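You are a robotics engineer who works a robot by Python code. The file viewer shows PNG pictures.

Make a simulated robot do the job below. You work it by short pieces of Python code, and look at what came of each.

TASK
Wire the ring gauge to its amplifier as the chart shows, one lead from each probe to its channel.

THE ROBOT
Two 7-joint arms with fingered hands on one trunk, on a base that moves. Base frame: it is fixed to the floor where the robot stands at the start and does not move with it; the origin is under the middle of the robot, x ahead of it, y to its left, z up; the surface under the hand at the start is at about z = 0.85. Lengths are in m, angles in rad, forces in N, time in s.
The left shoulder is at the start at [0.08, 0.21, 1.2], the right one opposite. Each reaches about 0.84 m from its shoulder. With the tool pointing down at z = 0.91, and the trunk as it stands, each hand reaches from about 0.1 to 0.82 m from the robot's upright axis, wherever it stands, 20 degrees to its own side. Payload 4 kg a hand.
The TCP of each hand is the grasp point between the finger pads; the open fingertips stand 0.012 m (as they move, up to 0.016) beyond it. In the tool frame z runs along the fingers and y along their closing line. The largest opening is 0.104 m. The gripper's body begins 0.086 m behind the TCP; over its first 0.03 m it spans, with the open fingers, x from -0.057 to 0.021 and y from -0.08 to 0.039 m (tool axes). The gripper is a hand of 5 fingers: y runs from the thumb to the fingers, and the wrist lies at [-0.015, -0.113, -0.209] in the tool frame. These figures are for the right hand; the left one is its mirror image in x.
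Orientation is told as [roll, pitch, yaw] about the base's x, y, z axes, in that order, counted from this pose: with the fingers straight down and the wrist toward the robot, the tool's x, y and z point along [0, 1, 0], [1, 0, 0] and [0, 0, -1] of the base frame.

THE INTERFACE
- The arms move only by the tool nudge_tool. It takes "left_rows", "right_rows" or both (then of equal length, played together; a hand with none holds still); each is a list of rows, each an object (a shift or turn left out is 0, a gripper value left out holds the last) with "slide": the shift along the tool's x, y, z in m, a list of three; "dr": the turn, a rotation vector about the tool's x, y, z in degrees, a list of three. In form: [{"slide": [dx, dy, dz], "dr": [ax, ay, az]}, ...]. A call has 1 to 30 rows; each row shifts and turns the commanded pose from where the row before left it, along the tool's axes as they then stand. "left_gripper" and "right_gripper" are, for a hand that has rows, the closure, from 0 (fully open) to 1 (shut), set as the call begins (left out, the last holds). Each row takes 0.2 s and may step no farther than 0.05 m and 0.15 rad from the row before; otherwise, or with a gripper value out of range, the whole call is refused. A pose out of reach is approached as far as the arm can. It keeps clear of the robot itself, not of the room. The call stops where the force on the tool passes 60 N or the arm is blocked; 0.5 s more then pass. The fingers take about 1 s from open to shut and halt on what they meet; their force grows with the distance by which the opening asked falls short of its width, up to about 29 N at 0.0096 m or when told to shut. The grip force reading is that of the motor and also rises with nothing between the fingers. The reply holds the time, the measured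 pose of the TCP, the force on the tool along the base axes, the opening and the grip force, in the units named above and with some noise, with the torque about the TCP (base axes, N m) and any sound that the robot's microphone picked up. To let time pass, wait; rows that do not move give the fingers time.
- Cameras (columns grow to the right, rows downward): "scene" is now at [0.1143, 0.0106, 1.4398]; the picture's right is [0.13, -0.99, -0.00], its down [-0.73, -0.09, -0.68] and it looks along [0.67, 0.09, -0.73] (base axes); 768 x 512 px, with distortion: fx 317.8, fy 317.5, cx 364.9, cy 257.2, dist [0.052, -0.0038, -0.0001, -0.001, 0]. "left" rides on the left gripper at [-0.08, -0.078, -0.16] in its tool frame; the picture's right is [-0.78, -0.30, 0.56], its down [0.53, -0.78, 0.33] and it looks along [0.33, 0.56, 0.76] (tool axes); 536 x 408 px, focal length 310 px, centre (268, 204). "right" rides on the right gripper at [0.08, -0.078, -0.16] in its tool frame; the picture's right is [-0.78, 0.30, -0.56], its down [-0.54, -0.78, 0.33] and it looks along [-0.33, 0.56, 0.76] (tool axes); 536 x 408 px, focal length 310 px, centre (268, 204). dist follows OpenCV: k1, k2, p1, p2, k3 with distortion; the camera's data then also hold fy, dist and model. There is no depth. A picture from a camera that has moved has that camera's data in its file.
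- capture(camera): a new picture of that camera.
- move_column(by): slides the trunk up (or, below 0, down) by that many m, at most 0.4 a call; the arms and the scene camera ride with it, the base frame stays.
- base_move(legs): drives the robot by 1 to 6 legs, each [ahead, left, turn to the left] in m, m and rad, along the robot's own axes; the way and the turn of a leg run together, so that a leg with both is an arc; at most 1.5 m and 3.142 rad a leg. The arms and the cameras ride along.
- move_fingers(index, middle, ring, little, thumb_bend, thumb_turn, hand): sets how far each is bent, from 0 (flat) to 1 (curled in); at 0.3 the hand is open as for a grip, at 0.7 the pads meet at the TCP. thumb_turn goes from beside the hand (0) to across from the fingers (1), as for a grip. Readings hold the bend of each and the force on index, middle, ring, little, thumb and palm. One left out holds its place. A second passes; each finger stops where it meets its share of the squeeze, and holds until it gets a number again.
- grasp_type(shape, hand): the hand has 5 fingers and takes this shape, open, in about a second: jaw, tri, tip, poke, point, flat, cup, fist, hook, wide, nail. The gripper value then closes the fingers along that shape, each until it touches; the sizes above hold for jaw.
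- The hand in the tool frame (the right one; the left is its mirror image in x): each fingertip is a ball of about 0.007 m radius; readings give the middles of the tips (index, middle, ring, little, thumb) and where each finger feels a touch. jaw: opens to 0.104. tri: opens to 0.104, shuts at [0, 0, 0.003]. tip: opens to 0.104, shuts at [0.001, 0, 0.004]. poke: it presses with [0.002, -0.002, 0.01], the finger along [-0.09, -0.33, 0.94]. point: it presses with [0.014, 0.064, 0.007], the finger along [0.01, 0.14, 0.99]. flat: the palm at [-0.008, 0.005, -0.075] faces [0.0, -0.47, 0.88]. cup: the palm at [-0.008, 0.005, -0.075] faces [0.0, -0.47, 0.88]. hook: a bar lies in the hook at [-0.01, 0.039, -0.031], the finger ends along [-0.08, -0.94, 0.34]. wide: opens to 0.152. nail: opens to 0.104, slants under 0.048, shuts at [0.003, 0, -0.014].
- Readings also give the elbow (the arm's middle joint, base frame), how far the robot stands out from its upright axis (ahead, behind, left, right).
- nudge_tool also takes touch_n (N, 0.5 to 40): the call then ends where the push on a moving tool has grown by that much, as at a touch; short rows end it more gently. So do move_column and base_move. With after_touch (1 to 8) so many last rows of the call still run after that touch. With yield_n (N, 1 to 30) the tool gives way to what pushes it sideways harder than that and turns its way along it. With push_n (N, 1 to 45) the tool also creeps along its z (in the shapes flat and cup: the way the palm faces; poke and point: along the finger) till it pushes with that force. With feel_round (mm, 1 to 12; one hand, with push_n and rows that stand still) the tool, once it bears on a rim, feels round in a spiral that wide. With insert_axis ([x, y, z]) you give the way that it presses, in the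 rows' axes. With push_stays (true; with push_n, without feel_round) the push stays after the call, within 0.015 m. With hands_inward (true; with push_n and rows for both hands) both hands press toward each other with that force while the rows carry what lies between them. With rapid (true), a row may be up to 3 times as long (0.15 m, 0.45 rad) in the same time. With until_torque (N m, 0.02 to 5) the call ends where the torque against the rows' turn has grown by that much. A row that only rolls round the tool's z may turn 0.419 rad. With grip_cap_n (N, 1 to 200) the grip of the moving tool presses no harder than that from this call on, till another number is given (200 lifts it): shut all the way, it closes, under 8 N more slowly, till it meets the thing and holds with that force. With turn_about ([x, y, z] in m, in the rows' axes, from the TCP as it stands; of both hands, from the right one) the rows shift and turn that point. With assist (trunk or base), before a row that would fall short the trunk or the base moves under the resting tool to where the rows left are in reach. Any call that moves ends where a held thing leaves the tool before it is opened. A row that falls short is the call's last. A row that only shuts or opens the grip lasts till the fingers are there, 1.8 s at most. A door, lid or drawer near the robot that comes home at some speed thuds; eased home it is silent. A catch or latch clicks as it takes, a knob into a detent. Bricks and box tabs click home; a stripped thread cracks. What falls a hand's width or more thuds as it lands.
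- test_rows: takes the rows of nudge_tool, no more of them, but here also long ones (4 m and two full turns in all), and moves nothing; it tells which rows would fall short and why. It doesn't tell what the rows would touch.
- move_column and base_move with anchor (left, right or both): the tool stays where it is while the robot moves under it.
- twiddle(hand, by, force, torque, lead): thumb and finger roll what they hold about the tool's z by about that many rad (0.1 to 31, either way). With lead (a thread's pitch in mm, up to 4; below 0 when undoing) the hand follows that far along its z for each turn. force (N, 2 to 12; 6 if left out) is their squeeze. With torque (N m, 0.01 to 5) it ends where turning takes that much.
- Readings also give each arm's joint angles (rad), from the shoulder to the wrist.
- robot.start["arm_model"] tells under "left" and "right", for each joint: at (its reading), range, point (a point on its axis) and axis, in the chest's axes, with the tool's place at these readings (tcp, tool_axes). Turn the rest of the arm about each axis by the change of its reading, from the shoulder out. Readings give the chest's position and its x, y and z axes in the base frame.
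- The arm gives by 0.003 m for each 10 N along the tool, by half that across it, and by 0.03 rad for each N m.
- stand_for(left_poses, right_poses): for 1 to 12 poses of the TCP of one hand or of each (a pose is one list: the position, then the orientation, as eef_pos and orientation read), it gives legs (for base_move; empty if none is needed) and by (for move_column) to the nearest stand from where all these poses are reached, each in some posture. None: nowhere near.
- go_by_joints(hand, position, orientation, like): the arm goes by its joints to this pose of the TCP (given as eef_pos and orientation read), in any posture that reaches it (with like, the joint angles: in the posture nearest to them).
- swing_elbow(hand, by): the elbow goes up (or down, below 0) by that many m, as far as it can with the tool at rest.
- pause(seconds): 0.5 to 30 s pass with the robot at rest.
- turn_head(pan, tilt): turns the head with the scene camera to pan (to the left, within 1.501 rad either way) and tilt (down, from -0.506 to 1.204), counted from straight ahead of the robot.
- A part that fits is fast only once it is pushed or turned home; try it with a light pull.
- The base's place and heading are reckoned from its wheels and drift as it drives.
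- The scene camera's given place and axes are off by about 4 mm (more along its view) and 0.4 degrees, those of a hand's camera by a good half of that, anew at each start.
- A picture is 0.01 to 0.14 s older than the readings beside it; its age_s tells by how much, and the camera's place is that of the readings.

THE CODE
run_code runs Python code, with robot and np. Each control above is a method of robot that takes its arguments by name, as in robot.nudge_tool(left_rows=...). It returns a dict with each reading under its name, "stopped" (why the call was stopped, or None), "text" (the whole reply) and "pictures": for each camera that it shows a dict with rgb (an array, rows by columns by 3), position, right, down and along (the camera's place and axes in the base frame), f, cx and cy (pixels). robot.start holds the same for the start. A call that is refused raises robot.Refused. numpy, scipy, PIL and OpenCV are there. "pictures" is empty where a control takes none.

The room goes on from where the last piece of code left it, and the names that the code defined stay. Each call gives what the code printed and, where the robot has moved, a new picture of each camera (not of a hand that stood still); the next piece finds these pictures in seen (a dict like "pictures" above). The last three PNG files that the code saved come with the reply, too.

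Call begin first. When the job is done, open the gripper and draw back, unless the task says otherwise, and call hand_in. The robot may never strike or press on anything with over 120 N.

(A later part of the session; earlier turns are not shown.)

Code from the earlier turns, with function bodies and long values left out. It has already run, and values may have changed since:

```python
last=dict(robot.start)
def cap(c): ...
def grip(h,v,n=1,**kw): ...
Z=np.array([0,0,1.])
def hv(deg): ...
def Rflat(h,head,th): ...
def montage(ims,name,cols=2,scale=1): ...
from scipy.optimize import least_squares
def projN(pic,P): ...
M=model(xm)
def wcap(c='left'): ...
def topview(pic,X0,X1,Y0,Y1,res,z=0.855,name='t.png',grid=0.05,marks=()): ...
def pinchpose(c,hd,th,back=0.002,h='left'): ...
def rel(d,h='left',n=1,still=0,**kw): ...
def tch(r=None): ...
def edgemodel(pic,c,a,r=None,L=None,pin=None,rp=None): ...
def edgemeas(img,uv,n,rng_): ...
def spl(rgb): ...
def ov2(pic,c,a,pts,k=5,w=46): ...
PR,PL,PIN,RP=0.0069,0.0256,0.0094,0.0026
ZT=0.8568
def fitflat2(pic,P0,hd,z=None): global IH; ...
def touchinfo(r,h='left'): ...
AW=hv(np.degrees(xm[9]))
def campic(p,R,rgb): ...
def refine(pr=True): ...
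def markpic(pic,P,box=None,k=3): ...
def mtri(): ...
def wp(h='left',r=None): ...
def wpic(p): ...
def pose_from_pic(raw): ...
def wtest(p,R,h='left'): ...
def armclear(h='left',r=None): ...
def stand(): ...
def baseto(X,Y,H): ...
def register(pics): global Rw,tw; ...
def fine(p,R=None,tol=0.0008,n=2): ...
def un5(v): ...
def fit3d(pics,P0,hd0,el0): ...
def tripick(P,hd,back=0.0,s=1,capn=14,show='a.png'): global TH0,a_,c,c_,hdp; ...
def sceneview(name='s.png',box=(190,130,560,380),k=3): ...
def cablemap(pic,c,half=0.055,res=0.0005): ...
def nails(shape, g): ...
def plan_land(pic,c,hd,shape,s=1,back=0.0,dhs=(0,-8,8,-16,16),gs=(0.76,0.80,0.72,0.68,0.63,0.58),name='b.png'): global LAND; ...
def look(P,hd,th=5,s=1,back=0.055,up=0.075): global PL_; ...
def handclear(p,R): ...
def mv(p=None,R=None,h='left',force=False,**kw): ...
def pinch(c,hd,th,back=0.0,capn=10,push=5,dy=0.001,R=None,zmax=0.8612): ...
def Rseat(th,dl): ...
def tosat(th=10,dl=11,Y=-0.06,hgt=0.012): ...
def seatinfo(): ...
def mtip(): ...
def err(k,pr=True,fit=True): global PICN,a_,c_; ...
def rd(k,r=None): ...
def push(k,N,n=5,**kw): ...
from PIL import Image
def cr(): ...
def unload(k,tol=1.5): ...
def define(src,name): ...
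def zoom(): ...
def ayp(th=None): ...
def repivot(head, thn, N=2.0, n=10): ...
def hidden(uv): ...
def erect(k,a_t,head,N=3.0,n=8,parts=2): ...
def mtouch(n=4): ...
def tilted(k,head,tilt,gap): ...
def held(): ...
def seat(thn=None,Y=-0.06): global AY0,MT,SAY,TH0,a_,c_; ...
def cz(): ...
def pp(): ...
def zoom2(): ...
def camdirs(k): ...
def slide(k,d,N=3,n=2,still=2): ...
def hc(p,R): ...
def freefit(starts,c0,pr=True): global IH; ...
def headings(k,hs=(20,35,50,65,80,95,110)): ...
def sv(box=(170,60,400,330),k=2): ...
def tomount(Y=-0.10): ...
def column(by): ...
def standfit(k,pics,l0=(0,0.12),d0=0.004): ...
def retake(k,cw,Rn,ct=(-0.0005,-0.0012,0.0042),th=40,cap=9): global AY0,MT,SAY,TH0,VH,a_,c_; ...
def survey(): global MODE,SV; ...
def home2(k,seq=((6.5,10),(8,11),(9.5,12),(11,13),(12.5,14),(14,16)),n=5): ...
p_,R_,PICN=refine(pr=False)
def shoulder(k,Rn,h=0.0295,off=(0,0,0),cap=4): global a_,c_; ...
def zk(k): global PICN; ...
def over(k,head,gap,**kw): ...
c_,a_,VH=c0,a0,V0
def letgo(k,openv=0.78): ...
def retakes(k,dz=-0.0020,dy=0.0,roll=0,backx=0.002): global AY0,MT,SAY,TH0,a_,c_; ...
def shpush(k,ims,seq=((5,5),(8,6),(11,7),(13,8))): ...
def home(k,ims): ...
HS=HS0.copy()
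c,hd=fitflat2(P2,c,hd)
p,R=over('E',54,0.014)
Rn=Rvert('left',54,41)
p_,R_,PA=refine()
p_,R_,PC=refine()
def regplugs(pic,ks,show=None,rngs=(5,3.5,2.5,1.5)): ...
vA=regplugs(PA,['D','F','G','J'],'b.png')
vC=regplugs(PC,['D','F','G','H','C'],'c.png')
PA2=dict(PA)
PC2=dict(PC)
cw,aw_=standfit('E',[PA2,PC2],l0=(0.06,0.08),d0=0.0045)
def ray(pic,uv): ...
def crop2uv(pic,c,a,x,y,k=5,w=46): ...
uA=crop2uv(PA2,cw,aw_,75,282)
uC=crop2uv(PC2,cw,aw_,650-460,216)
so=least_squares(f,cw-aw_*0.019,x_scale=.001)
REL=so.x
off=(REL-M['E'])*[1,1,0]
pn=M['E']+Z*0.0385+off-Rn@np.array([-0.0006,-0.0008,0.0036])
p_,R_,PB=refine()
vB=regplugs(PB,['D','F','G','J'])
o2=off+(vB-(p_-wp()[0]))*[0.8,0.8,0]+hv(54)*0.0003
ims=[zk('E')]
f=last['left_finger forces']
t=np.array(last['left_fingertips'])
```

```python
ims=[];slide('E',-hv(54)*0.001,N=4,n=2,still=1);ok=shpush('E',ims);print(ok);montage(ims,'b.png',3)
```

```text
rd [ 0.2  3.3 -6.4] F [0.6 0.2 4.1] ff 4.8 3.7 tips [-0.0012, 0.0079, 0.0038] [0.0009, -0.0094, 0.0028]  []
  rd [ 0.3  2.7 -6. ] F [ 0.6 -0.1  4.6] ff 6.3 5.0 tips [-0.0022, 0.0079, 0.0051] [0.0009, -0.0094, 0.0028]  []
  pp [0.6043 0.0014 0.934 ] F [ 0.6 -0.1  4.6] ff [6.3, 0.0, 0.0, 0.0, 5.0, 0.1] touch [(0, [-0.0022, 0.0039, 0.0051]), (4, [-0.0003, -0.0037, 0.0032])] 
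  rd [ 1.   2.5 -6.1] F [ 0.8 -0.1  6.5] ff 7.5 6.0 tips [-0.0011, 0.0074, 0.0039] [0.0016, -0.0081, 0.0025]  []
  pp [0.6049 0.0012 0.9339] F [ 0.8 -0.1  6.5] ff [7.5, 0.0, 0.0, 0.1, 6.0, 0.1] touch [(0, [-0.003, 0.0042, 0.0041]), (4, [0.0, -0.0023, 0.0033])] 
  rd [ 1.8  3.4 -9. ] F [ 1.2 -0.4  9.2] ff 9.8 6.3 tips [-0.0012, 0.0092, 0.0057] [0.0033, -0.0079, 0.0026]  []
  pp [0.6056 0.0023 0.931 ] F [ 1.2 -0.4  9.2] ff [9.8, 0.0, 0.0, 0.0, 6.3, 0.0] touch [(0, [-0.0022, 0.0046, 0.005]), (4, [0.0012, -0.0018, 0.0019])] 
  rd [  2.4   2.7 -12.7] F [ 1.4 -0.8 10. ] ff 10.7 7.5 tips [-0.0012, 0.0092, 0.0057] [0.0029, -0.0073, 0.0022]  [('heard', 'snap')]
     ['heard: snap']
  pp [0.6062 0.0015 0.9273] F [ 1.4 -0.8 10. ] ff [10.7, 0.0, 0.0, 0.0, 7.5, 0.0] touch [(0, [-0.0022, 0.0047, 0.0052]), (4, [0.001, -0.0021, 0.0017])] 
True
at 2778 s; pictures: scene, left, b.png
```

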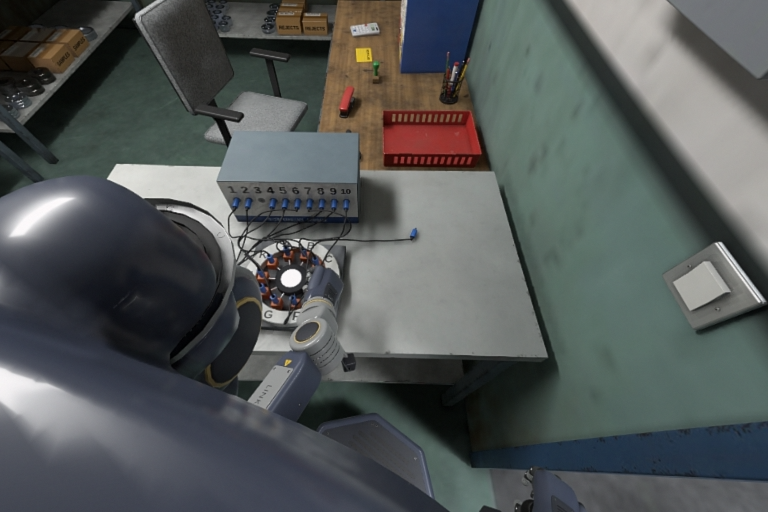

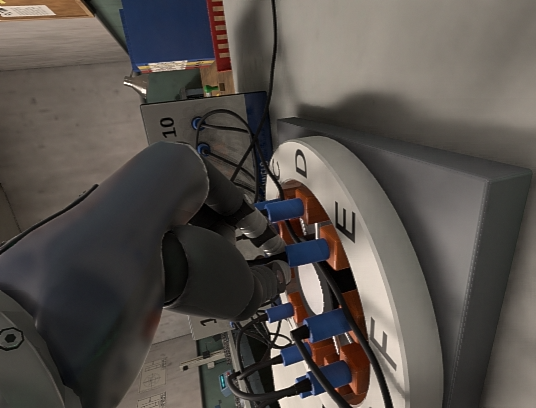

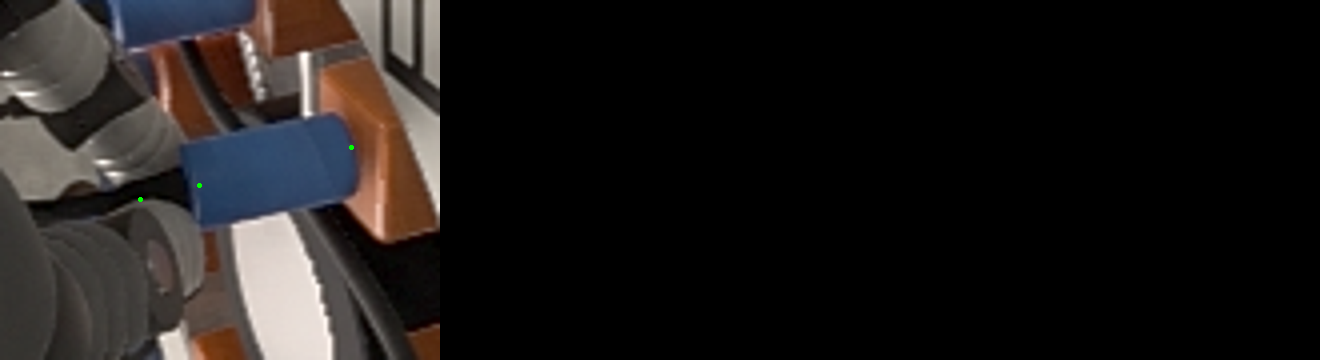

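```python
letgo('E',0.81)
mv([0.66,-0.02,1.06],Rflat('left',-95,-5),q=True);grip('left',0.76,n=1)
p_,R_,SV=refine();topview(SV,0.55,0.88,-0.20,0.16,0.0004,z=0.92,name='t.png')
mv([0.73,-0.15,1.03],Rflat('left',-50,10),q=True)
mv([0.755,-0.255,0.95],Rflat('left',-10,8),q=True);P1=wcap()
c,hd=fitflat2(P1,[0.815,-0.262,ZT],-10)
Image.fromarray(IH).save('b.png')
p,R=pinchpose(c,hd,8);print(wtest(p-Z*0.005,R))
```

```text
rd [  0.8   4.4 -11.3] F [ 1.  -0.9  1. ] ff 8.1 6.1 tips [-0.0014, 0.0081, 0.0051] [0.0008, -0.0074, 0.0023]  []
  t 2785.1 gap 0.022 ff [0.0, 0.0, 0.1, 0.1, 0.0, 0.0] touch [] tips [-0.0009, 0.0177, 0.004] [0.0001, -0.0179, 0.0029] F [ 0.4  0.  -0.3]
refine [] [0. 0. 0. 0. 0. 0.] res None
Traceback (most recent call last):
  File "code333", line 6, in <module>
    c,hd=fitflat2(P1,[0.815,-0.262,ZT],-10)
         ~~~~~~~~^^^^^^^^^^^^^^^^^^^^^^^^^^
  File "code40", line 4, in fitflat2
    c0,h0,e=fitflat(pic,P0,hd,z)
            ~~~~~~~^^^^^^^^^^^^^
  File "code19", line 23, in fitflat
    b=blob(pic,np.array([P0[0],P0[1],z]));sp=supp(b);c0=onz(pic,b.mean(0),z)
                                                        ~~~^^^^^^^^^^^^^^^^^
  File "code2", line 49, in onz
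    o,d=ray(pic,uv); return o+d*(z-o[2])/d[2]
    ^^^
ValueError: too many values to unpack (expected 2)
at 2795 s; pictures: scene, left, t.png
```

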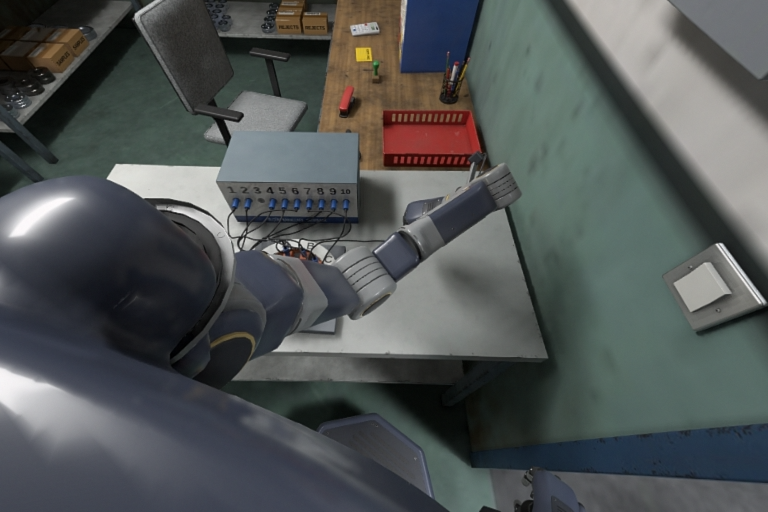

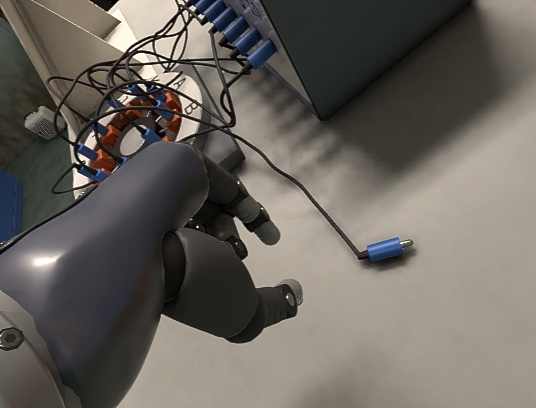

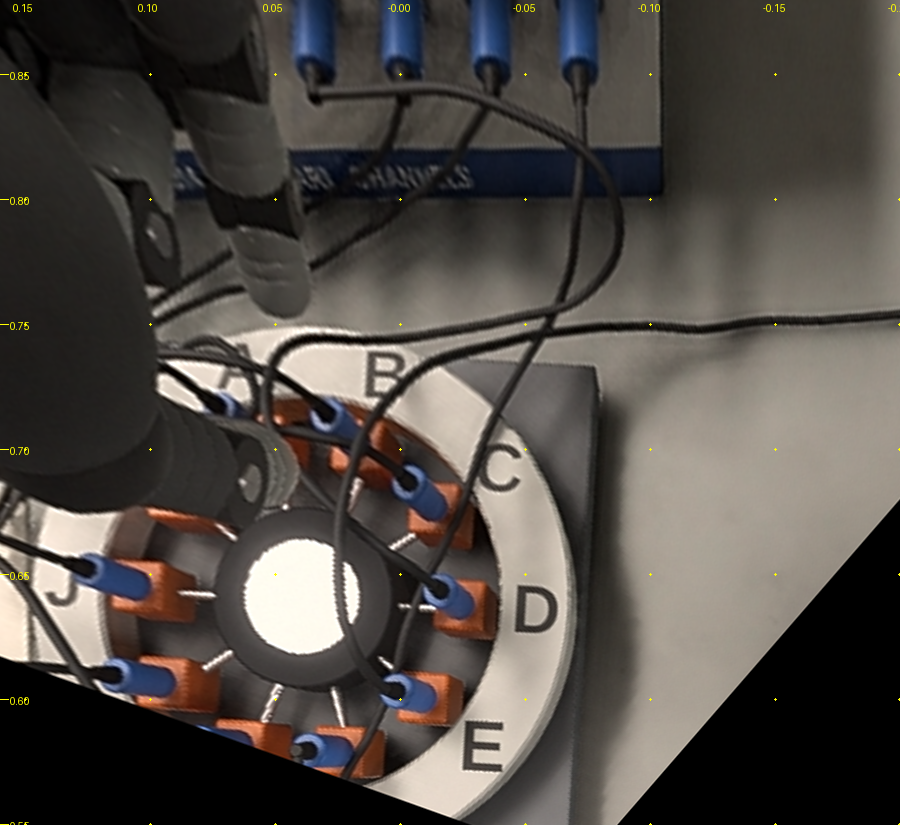

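```python
import linecache,re
src=''.join(linecache.getlines('code2'));m=re.search(r'^def ray\(.*?(?=^\S)',src,re.S|re.M);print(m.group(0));exec(m.group(0),globals())
c,hd=fitflat2(P1,[0.815,-0.262,ZT],-15)
Image.fromarray(IH).save('b.png')
p,R=pinchpose(c,hd,8);print(wtest(p-Z*0.005,R))
```

```text
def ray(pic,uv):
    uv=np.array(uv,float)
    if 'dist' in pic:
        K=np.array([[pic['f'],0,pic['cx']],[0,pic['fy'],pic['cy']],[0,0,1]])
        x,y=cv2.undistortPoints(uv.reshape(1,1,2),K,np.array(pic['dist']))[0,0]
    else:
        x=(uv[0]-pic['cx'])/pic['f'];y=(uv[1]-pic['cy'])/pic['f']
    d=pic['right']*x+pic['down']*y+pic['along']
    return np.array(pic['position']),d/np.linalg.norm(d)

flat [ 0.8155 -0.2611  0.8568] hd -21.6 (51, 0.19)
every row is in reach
at 2795 s; pictures: scene, b.png
```

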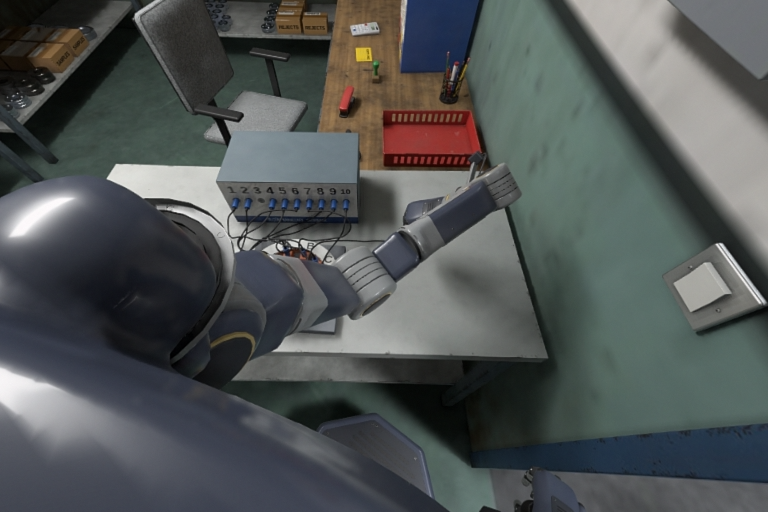

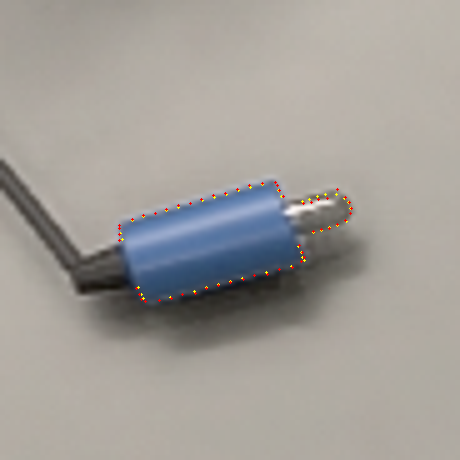

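```python
pick(c,hd,g=0.76,back=0.004);i0=IH
tomount(-0.02)
seatedge(36,0.0)
```

```text
pp [ 0.8124 -0.2565  0.8595] F [-0.7  0.4  3.5] ff [0.1, 0.1, 0.0, 0.0, 5.2, 0.1] touch [(4, [0.0075, -0.0225, 0.0117])] 
  off [-0.0008  0.0031  0.    ]
  pp [ 0.8129 -0.2572  0.8591] F [-0.4 -1.2  4.6] ff [6.7, 0.1, 0.0, 0.2, 10.7, 0.1] touch [(0, [-0.0004, 0.0045, 0.0032]), (4, [0.0014, -0.0108, 0.0066])] 
  pp [ 0.8115 -0.2569  0.871 ] F [ 0.4 -0.1 -0.5] ff [3.0, 0.1, 0.1, 0.0, 3.0, 0.1] touch [(0, [-0.0011, 0.0056, 0.0051]), (4, [0.0009, -0.007, 0.0043])] 
inhand c [-0.0037 -0.0018  0.0076] th 10.6 ay -3.1 k 1.000 ahead 0.0043 lat [ 0.0002 -0.001   0.0007] (41, 0.13) tip [-0.0255 -0.003   0.0117]
inhand c [-0.0041 -0.0026  0.0074] th 5.3 ay -3.7 k 1.001 ahead 0.0004 lat [ 0.     -0.0008 -0.0003] (30, 0.22) tip [-0.0261 -0.0041  0.0094]
  pp [0.8595 0.0041 1.02  ] F [-0.4 -0.7  0.7] ff [2.5, 0.1, 0.0, 0.1, 2.9, 0.0] touch [(0, [0.0, 0.005, 0.0047]), (4, [0.0, -0.0084, 0.0038])] stopped in row 9 (left hand): the force on the tool changed by as much as was asked; the c
  pp [0.8588 0.0048 1.0192] F [ 0.5 -0.8  1.9] ff [3.1, 0.0, 0.0, 0.0, 3.0, 0.0] touch [(0, [-0.0008, 0.0061, 0.0046]), (4, [0.0001, -0.0078, 0.0037])] 
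  pp [0.8589 0.0049 1.0191] F [-0.4 -0.4  2.3] ff [3.3, 0.0, 0.0, 0.0, 2.9, 0.1] touch [(0, [0.0005, 0.005, 0.004]), (4, [-0.0002, -0.0077, 0.0036])] 
  pp [0.8591 0.0065 1.0189] F [-0.1 -0.8  1.9] ff [3.1, 0.0, 0.1, 0.0, 2.9, 0.0] touch [(0, [-0.0006, 0.0054, 0.0045]), (4, [-0.0001, -0.0084, 0.0045])] 
inhand c [-0.0044 -0.003   0.0071] th 34.2 ay 1.5 k 1.001 ahead 0.0042 lat [-0.0001 -0.0019  0.    ] (41, 0.15) tip [-0.0228 -0.0024  0.0195]
  plug at [0.8563 0.0007 1.0179] [ 0.0221 -0.999   0.0392]
  pp [0.8576 0.0059 1.0166] F [ 0.3 -0.4  2.8] ff [4.3, 0.0, 0.0, 0.1, 3.4, 0.0] touch [(0, [0.0001, 0.0055, 0.0042]), (4, [-0.0003, -0.0083, 0.0044])] 
  pp [0.859  0.0068 1.0167] F [-0.  -0.7  4.8] ff [5.3, 0.0, 0.0, 0.1, 3.5, 0.1] touch [(0, [-0.0004, 0.0073, 0.0044]), (4, [-0.0009, -0.008, 0.0029])] 
  pp [0.859  0.0068 1.0165] F [ 0.2 -0.3  6.7] ff [7.8, 0.1, 0.0, 0.0, 3.4, 0.1] touch [(0, [0.0015, 0.0093, 0.0071]), (4, [-0.0011, -0.0078, 0.0029])] 
  t 2824.5 gap 0.0093 ff [6.1, 0.0, 0.0, 0.0, 6.1, 0.1] touch [(0, [-0.001, 0.0062, 0.0052]), (4, [0.0004, -0.0071, 0.0032])] tips [-0.0018, 0.0121, 0.0042] [-0.0011, -0.0127, 0.003] F [-1.2 -0.4 -0.6]
MT [-0.0006 -0.0007  0.0045] [-0.0014  0.      0.004 ]
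inhand c [-0.0045 -0.0021  0.0083] th 35.6 ay -2.8 k 1.000 ahead 0.0055 lat [ 0.0005 -0.0011  0.0006] (39, 0.19) tip [-0.0225 -0.0032  0.0212]
at 2826 s; pictures: scene, left, b.png
```

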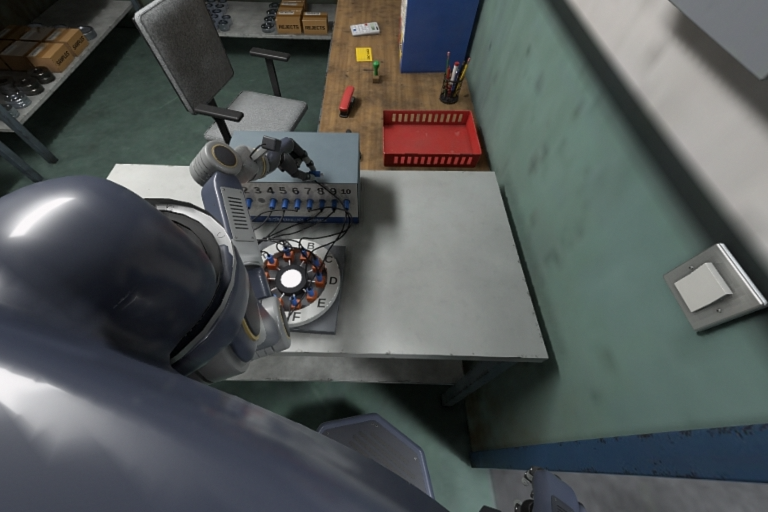

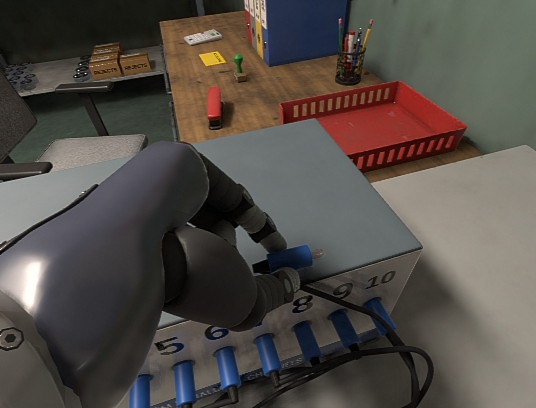

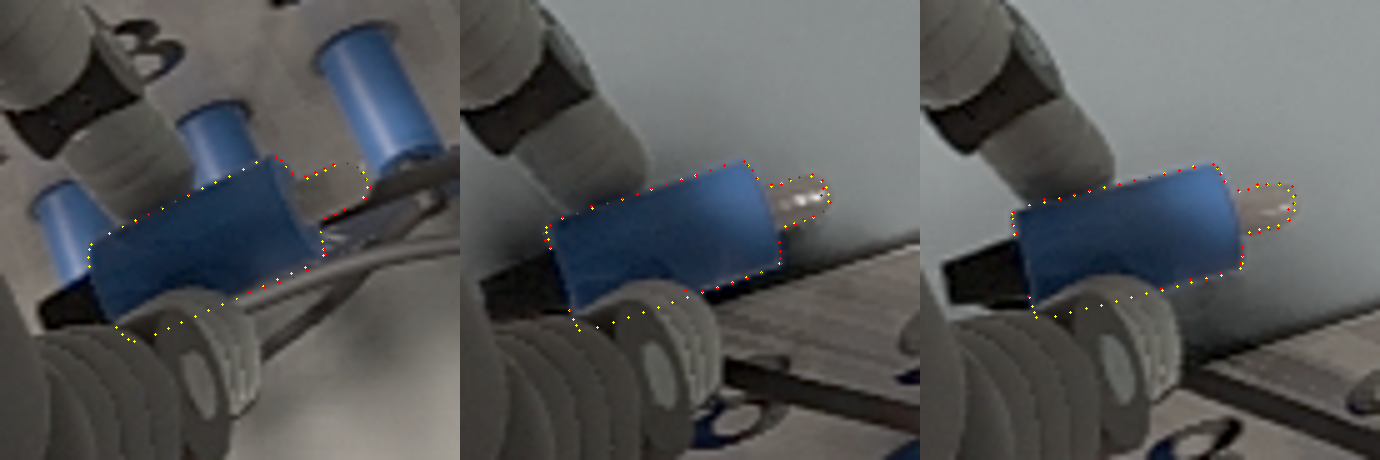

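```python
MODE='s';ROLL=0;HS[0,1]=0.024;HS[11,1]=-0.031
mv([0.845,-0.08,1.06],step=0.02,q=True);held()
mv([0.81,-0.20,1.06],Rflat('left',-70,25),step=0.025,q=True);held()
mv([0.72,-0.19,1.15],Rflat('left',-55,25),step=0.025,q=True);held();i0=sv((200,150,480,350),3)
mv([0.72,-0.03,1.26],Rflat('left',-45,25),step=0.025,q=True);held()
mv([0.79,0.12,1.21],Rflat('left',-20,28),step=0.025,q=True);held()
mv([0.80,0.15,1.02],Rflat('left',0,34),step=0.025);held();tch()
p_,R_,PA=refine();Image.fromarray(markpic(PA,[M[j] for j in range(1,11)],box=(200,170,460,408))).save('b.png');Image.fromarray(i0).save('s.png')
```

```text
l t 2839.7 stop None p [0.7983 0.1491 1.0184] z [ 0.56 -0.   -0.83] F [-0.7 -0.   0.3] gap 0.0087 gf 7.3 clr (0.188, 'chart') el [ 0.44 -0.14  1.1 ] q [-0.37  0.6   1.43  1.77 -0.9  -1.01  1.22]
  t 2839.7 gap 0.0087 ff [6.5, 0.1, 0.0, 0.0, 6.4, 0.0] touch [(0, [-0.0013, 0.0071, 0.0049]), (4, [0.0001, -0.0068, 0.0034])] tips [-0.0018, 0.0121, 0.0042] [-0.0004, -0.0134, 0.0027] F [-0.7 -0.   0.3]
refine [3] [-0.0001  0.0004  0.0001  0.0002  0.      0.0001] res 0.02
at 2840 s; pictures: scene, left, b.png, s.png
```

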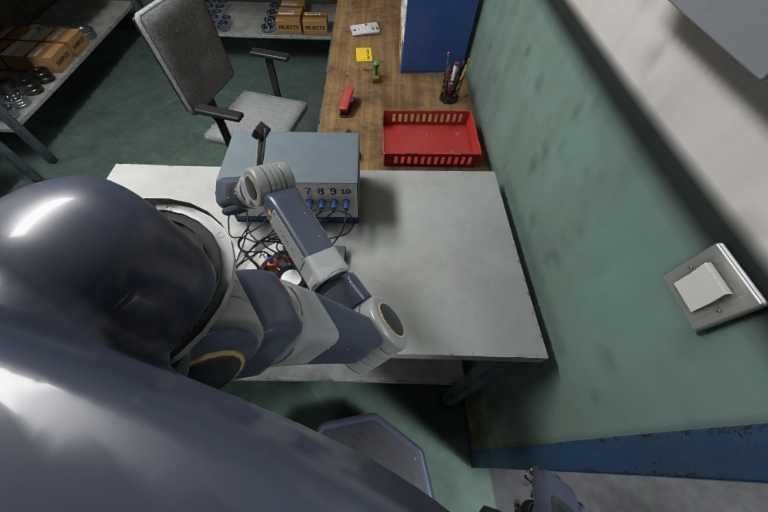

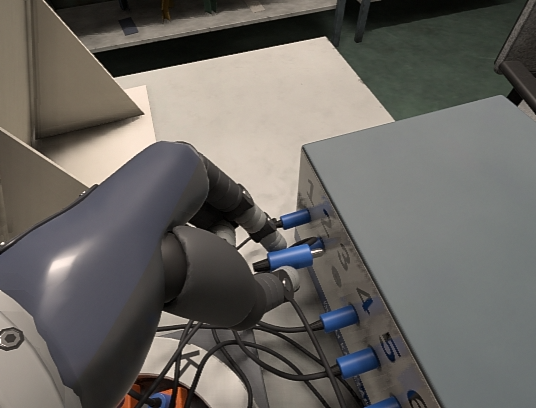

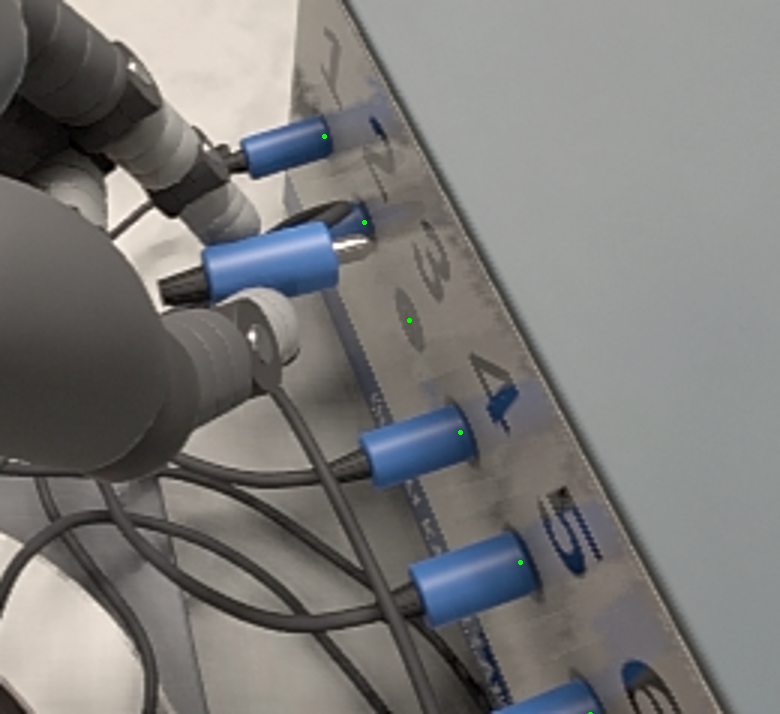

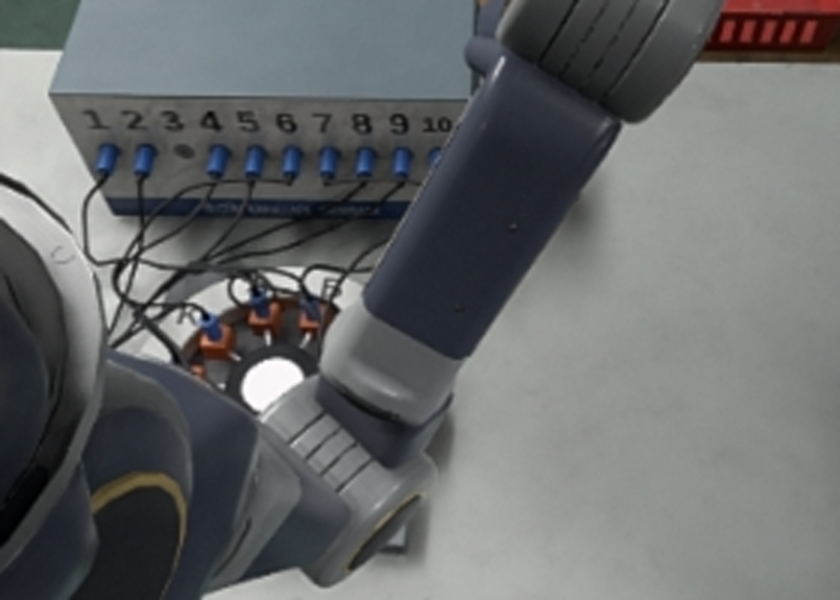

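```python
p,R=over(3,0,0.024);mv(p+[-0.004,0,0.03],R,step=0.012,q=True);held();p_,R_,PA=refine();i0=markpic(PA,[M[j] for j in range(1,11)],box=(220,170,400,340),k=3)
mv(p,R,step=0.008);held();MT=mtouch(3).mean(0);tch();err(3)
Image.fromarray(np.hstack([i0,markpic(PICN,[M[j] for j in range(1,11)],box=(220,170,400,340),k=3)])).save('b.png')
```

```text
refine [3] [-0.0005 -0.0003 -0.0003 -0.      0.0002 -0.0001] res 0.04
l t 2842.1 stop None p [0.7963 0.1517 0.9482] z [ 0.58  0.03 -0.81] F [ 0.8 -0.7  0.3] gap 0.0087 gf 6.9 clr (0.177, 'chart') el [ 0.41 -0.12  1.08] q [-0.48  0.49  1.56  1.61 -0.95 -0.85  1.49]
  t 2843.0 gap 0.0087 ff [6.5, 0.1, 0.0, 0.1, 6.4, 0.0] touch [(0, [-0.0011, 0.0072, 0.0053]), (4, [-0.0002, -0.007, 0.0036])] tips [-0.0018, 0.0121, 0.0042] [-0.0004, -0.0134, 0.0027] F [-0.1  0.7 -0.3]
  tip-hole mm [-24.6  -1.   -0.2] axis [ 1.    -0.009 -0.025] th 37.2 ay -3.2 (32, 0.19) by readings [-23.3  -2.6   0.9]
at 2843 s; pictures: scene, left, b.png
```

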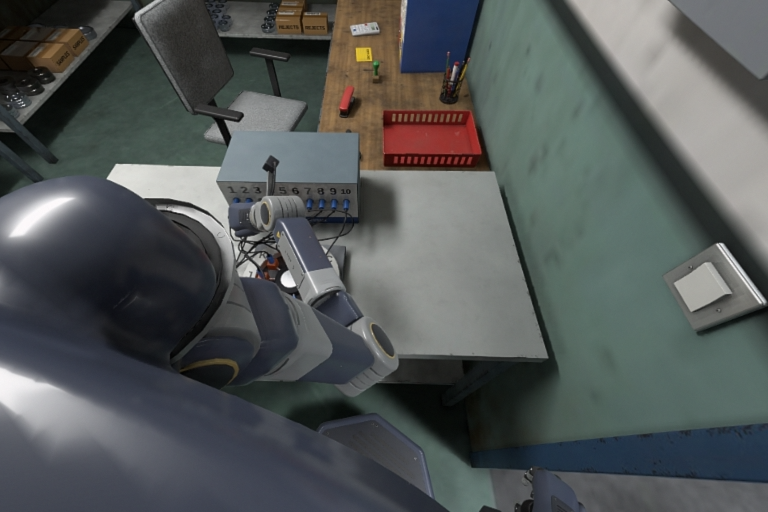

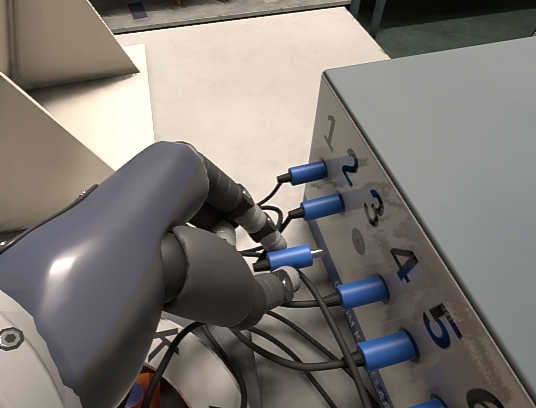

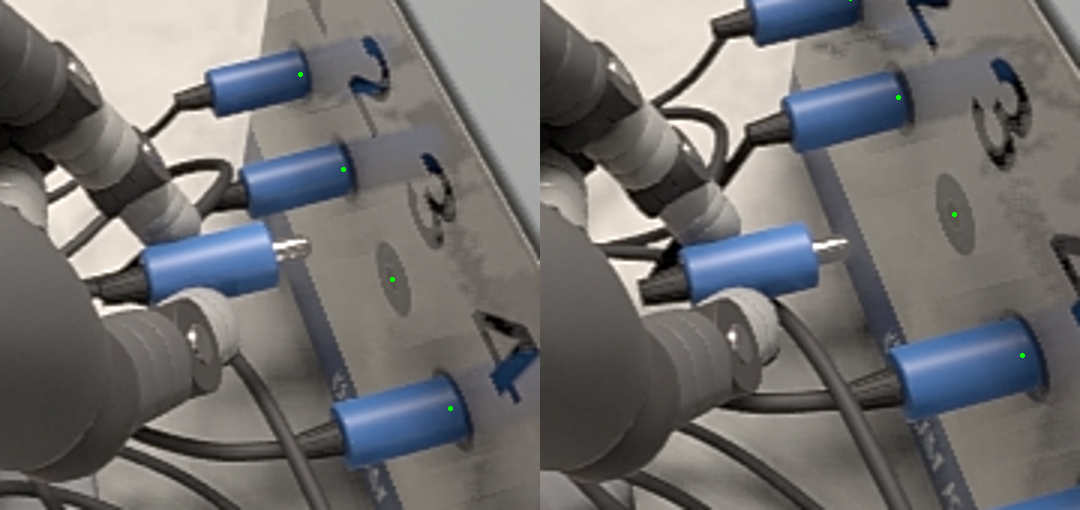

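```python
TH0=36.3
ims=[lineup(3,0)];o,v,u=enter(3,ims)
if o[2]>0.0002:
    o=sink(3,ims)
    if o[2]>0.002: print(home(3,ims))
Image.fromarray(np.hstack(ims)).save('b.png');tch()
```

```text
tip-hole mm [-15.9   1.7  -0.4] axis [ 0.999 -0.016  0.029] th 35.4 ay -4.1 (40, 0.09) by readings [-15.3   0.6  -1.3]
  tip-hole mm [-7.1  1.3  1. ] axis [ 1.    -0.015 -0.02 ] th 36.7 ay -4.5 (40, 0.15) by readings [-6.8  1.1  1.1]
  tip-hole mm [-4.7  0.4 -0.5] axis [ 0.999 -0.02  -0.035] th 37.4 ay -4.7 (38, 0.14) by readings [-3.6 -0.9 -0.8]
  tip-hole mm [-4.1  0.2 -0.9] axis [ 0.999 -0.022 -0.031] th 37.2 ay -4.8 (40, 0.14) by readings [-3.2 -0.4 -0.7]
  rd [-1.4 -3.  -0.3] F [-1.9  0.5  0. ] ff 6.7 6.7 tips [-0.0018, 0.0121, 0.0042] [0.0002, -0.012, 0.0026]  []
  middle: view -2.2 across -1.7 depth -0.8 mm; lean across -4.9, th 38.5 (40, 0.14)
  t 2851.6 gap 0.0086 ff [6.7, 0.0, 0.1, 0.1, 6.7, 0.1] touch [(0, [-0.0009, 0.0066, 0.0038]), (4, [0.0012, -0.0076, 0.0034])] tips [-0.0018, 0.0121, 0.0042] [0.0002, -0.012, 0.0026] F [-1.9  0.5  0. ]
at 2852 s; pictures: scene, left, b.png
```

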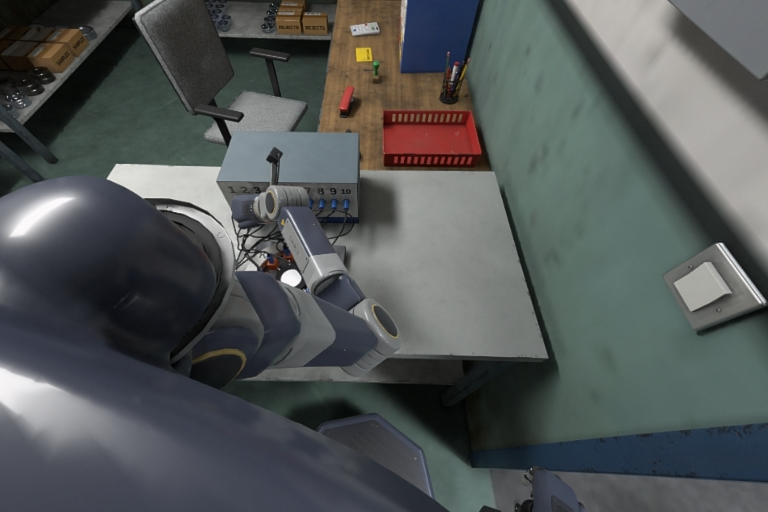

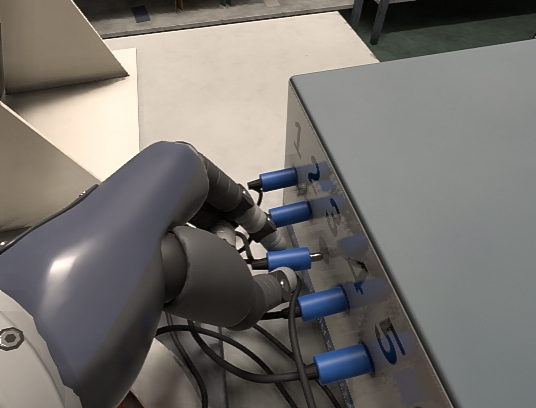

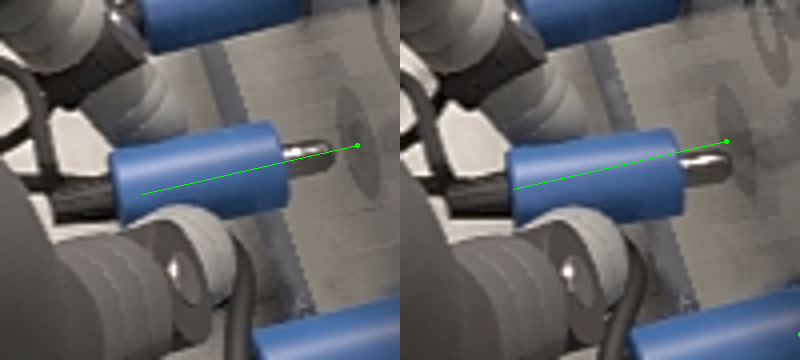

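```python
r=rel(-AW*0.006,n=3,still=2);touchinfo(r);held()
SAY=3;AY0=VH[4];MT=mtouch(3).mean(0);e=errn(3,2);AY0=VH[4];SAY=1.5
p,R=over(3,0,0.005);mv(p,R,step=0.004,astep=0.04,q=True,force=True)
for i in range(3):
    e=errn(3,2)+AW*0.0035;lat=e-AW*(e@AW)
    if np.linalg.norm(lat)<0.0006: break
    r=rel(-e*0.85,n=2,still=2)
rd(3);ims=[zoomk(3)];tch()
Image.fromarray(np.hstack(ims+[IH[50:410]])).save('b.png')
```

```text
pp [0.8165 0.1501 0.9463] F [ 0.1  0.5 -0.2] ff [6.5, 0.0, 0.1, 0.0, 6.5, 0.0] touch [(0, [-0.0007, 0.0071, 0.0053]), (4, [-0.0003, -0.0071, 0.004])] 
  e [-6.5 -1.4 -0.4] th,ay [[35.9, -7.1], [35.9, -7.0]] (37, 0.18) axis [ 1.   -0.05 -0.01]
  e [-4.7  0.1  1.5] th,ay [[35.9, -7.3], [35.8, -7.3]] (38, 0.14) axis [ 1.   -0.01 -0.  ]
  e [-3.5  1.1 -1.9] th,ay [[36.5, -7.2], [36.2, -7.2]] (40, 0.15) axis [ 1.   -0.01 -0.01]
  e [-4.6 -1.2  1.2] th,ay [[36.5, -7.2], [36.3, -7.2]] (39, 0.14) axis [ 1.   -0.01 -0.01]
  rd [-5.5 -0.7 -0.3] F [-0.4 -0.3  0.6] ff 6.4 6.3 tips [-0.0018, 0.0121, 0.0042] [0.0001, -0.0125, 0.0037]  []
  t 2857.1 gap 0.0086 ff [6.4, 0.0, 0.1, 0.0, 6.3, 0.0] touch [(0, [-0.0005, 0.0072, 0.005]), (4, [-0.0001, -0.0069, 0.0038])] tips [-0.0018, 0.0121, 0.0042] [0.0001, -0.0125, 0.0037] F [-0.4 -0.3  0.6]
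at 2857 s; pictures: scene, left, b.png
```

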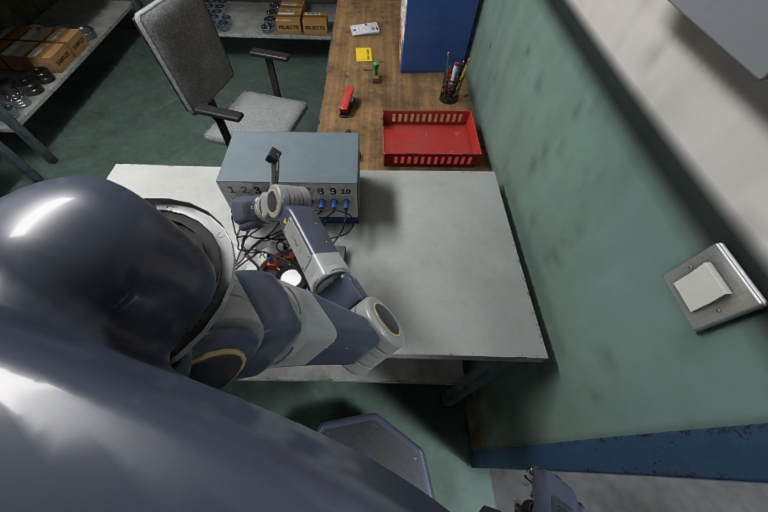

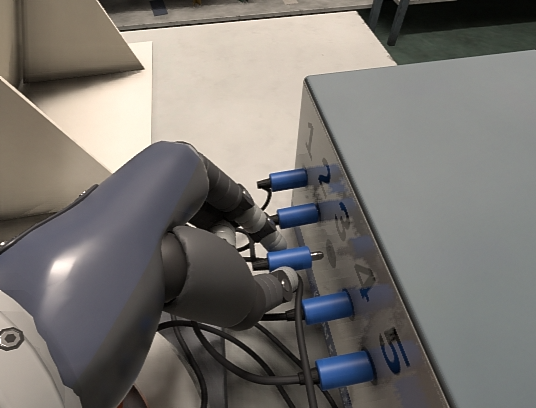

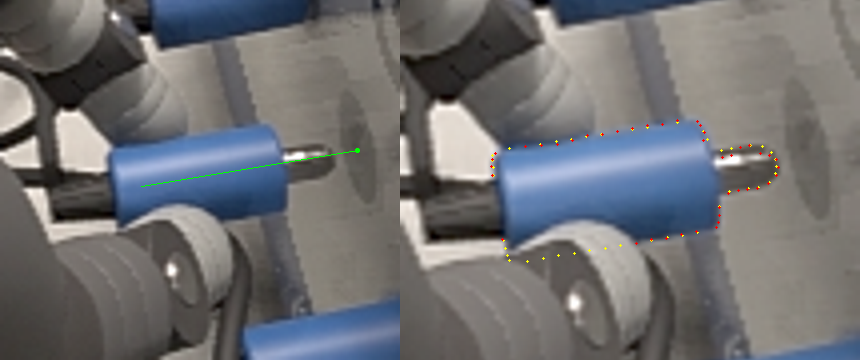

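```python
e=np.array([-0.0046,-0.0012,0.0012])
for g in (0.003,0.002,0.0015):
    d=-(e+AW*g);d[1:]*=0.6;r=rel(d,n=2,still=2);e=errn(3,1)
    if np.linalg.norm(e[1:])<0.0008 and e[0]>-0.003: break
ims=[zoomk(3)]
r=push(3,2.5,n=6);o,v,u=cerr(3);ims.append(zoomk(3))
Image.fromarray(np.hstack(ims)).save('b.png');tch()
```

```text
e [-3.1  0.9 -0.5] th,ay [[37.3, -7.1]] (41, 0.12) axis [ 1.   -0.01 -0.03]
  e [-2.   0.7 -2. ] th,ay [[38.7, -7.8]] (39, 0.14) axis [ 1.   -0.02 -0.05]
  e [-0.9  0.5 -0.1] th,ay [[38.8, -7.8]] (38, 0.15) axis [ 1.   -0.02 -0.05]
  rd [-1.4  0.1 -0.7] F [-2.1 -0.3 -0.2] ff 6.4 6.4 tips [-0.0018, 0.0121, 0.0042] [0.0014, -0.0129, 0.0035]  []
  middle: view -1.0 across 1.2 depth -1.0 mm; lean across -1.8, th 37.4 (39, 0.15)
  t 2861.2 gap 0.0085 ff [6.4, 0.0, 0.0, 0.0, 6.4, 0.0] touch [(0, [-0.0018, 0.0073, 0.004]), (4, [0.0008, -0.007, 0.0046])] tips [-0.0018, 0.0121, 0.0042] [0.0014, -0.0129, 0.0035] F [-2.1 -0.3 -0.2]
at 2861 s; pictures: scene, left, b.png
```

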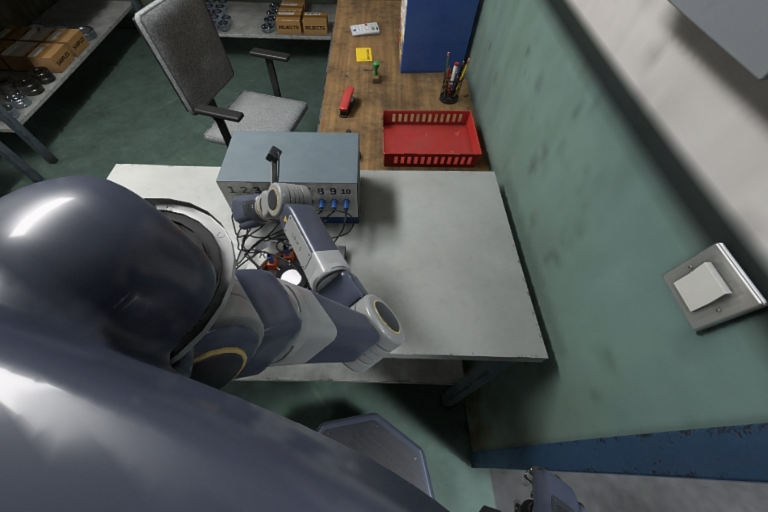

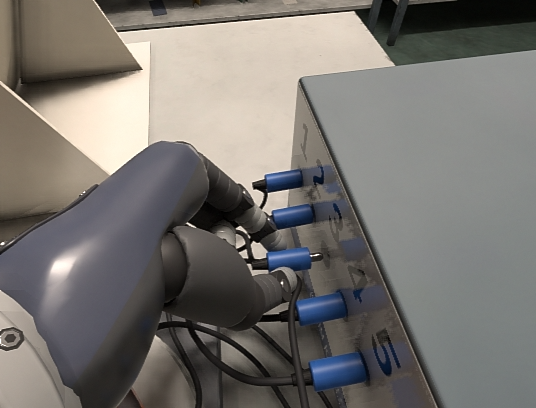

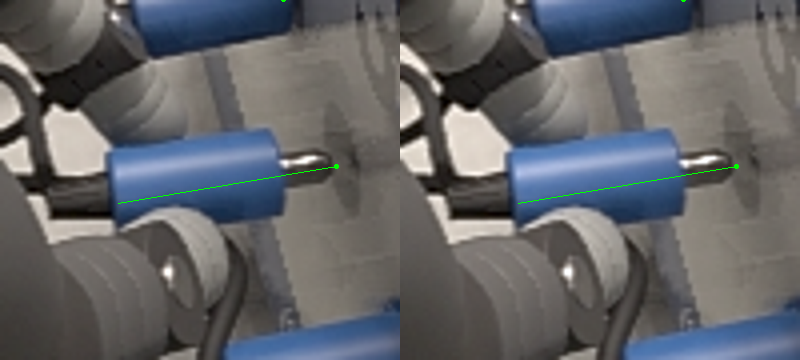

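```python
print(cerr(3))
ims=[zoomk(3)]
```

```text
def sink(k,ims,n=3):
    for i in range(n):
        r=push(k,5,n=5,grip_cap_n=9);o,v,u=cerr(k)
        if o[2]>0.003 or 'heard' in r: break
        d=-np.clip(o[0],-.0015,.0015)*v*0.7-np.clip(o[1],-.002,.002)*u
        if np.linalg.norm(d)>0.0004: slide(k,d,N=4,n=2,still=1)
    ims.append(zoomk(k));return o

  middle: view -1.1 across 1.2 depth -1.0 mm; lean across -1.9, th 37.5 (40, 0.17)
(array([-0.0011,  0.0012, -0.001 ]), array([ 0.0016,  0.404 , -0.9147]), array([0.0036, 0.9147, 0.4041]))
at 2861 s; pictures: none, as the robot has not moved
```

```python
p=cap('left'); s=cap('scene')
Image.fromarray(p['rgb']).resize((1072,816),Image.BICUBIC).save('a.png')
Image.fromarray(zoomk(3)).resize((800,720)).save('b.png')
Image.fromarray(s['rgb']).resize((1152,768),Image.BICUBIC).save('c.png')
rd(3)
```

```text
rd [-1.4  0.1 -0.7] F [-2.1 -0.3 -0.2] ff 6.4 6.4 tips [-0.0018, 0.0121, 0.0042] [0.0014, -0.0129, 0.0035]  []
at 2861 s; pictures: a.png, b.png, c.png
```

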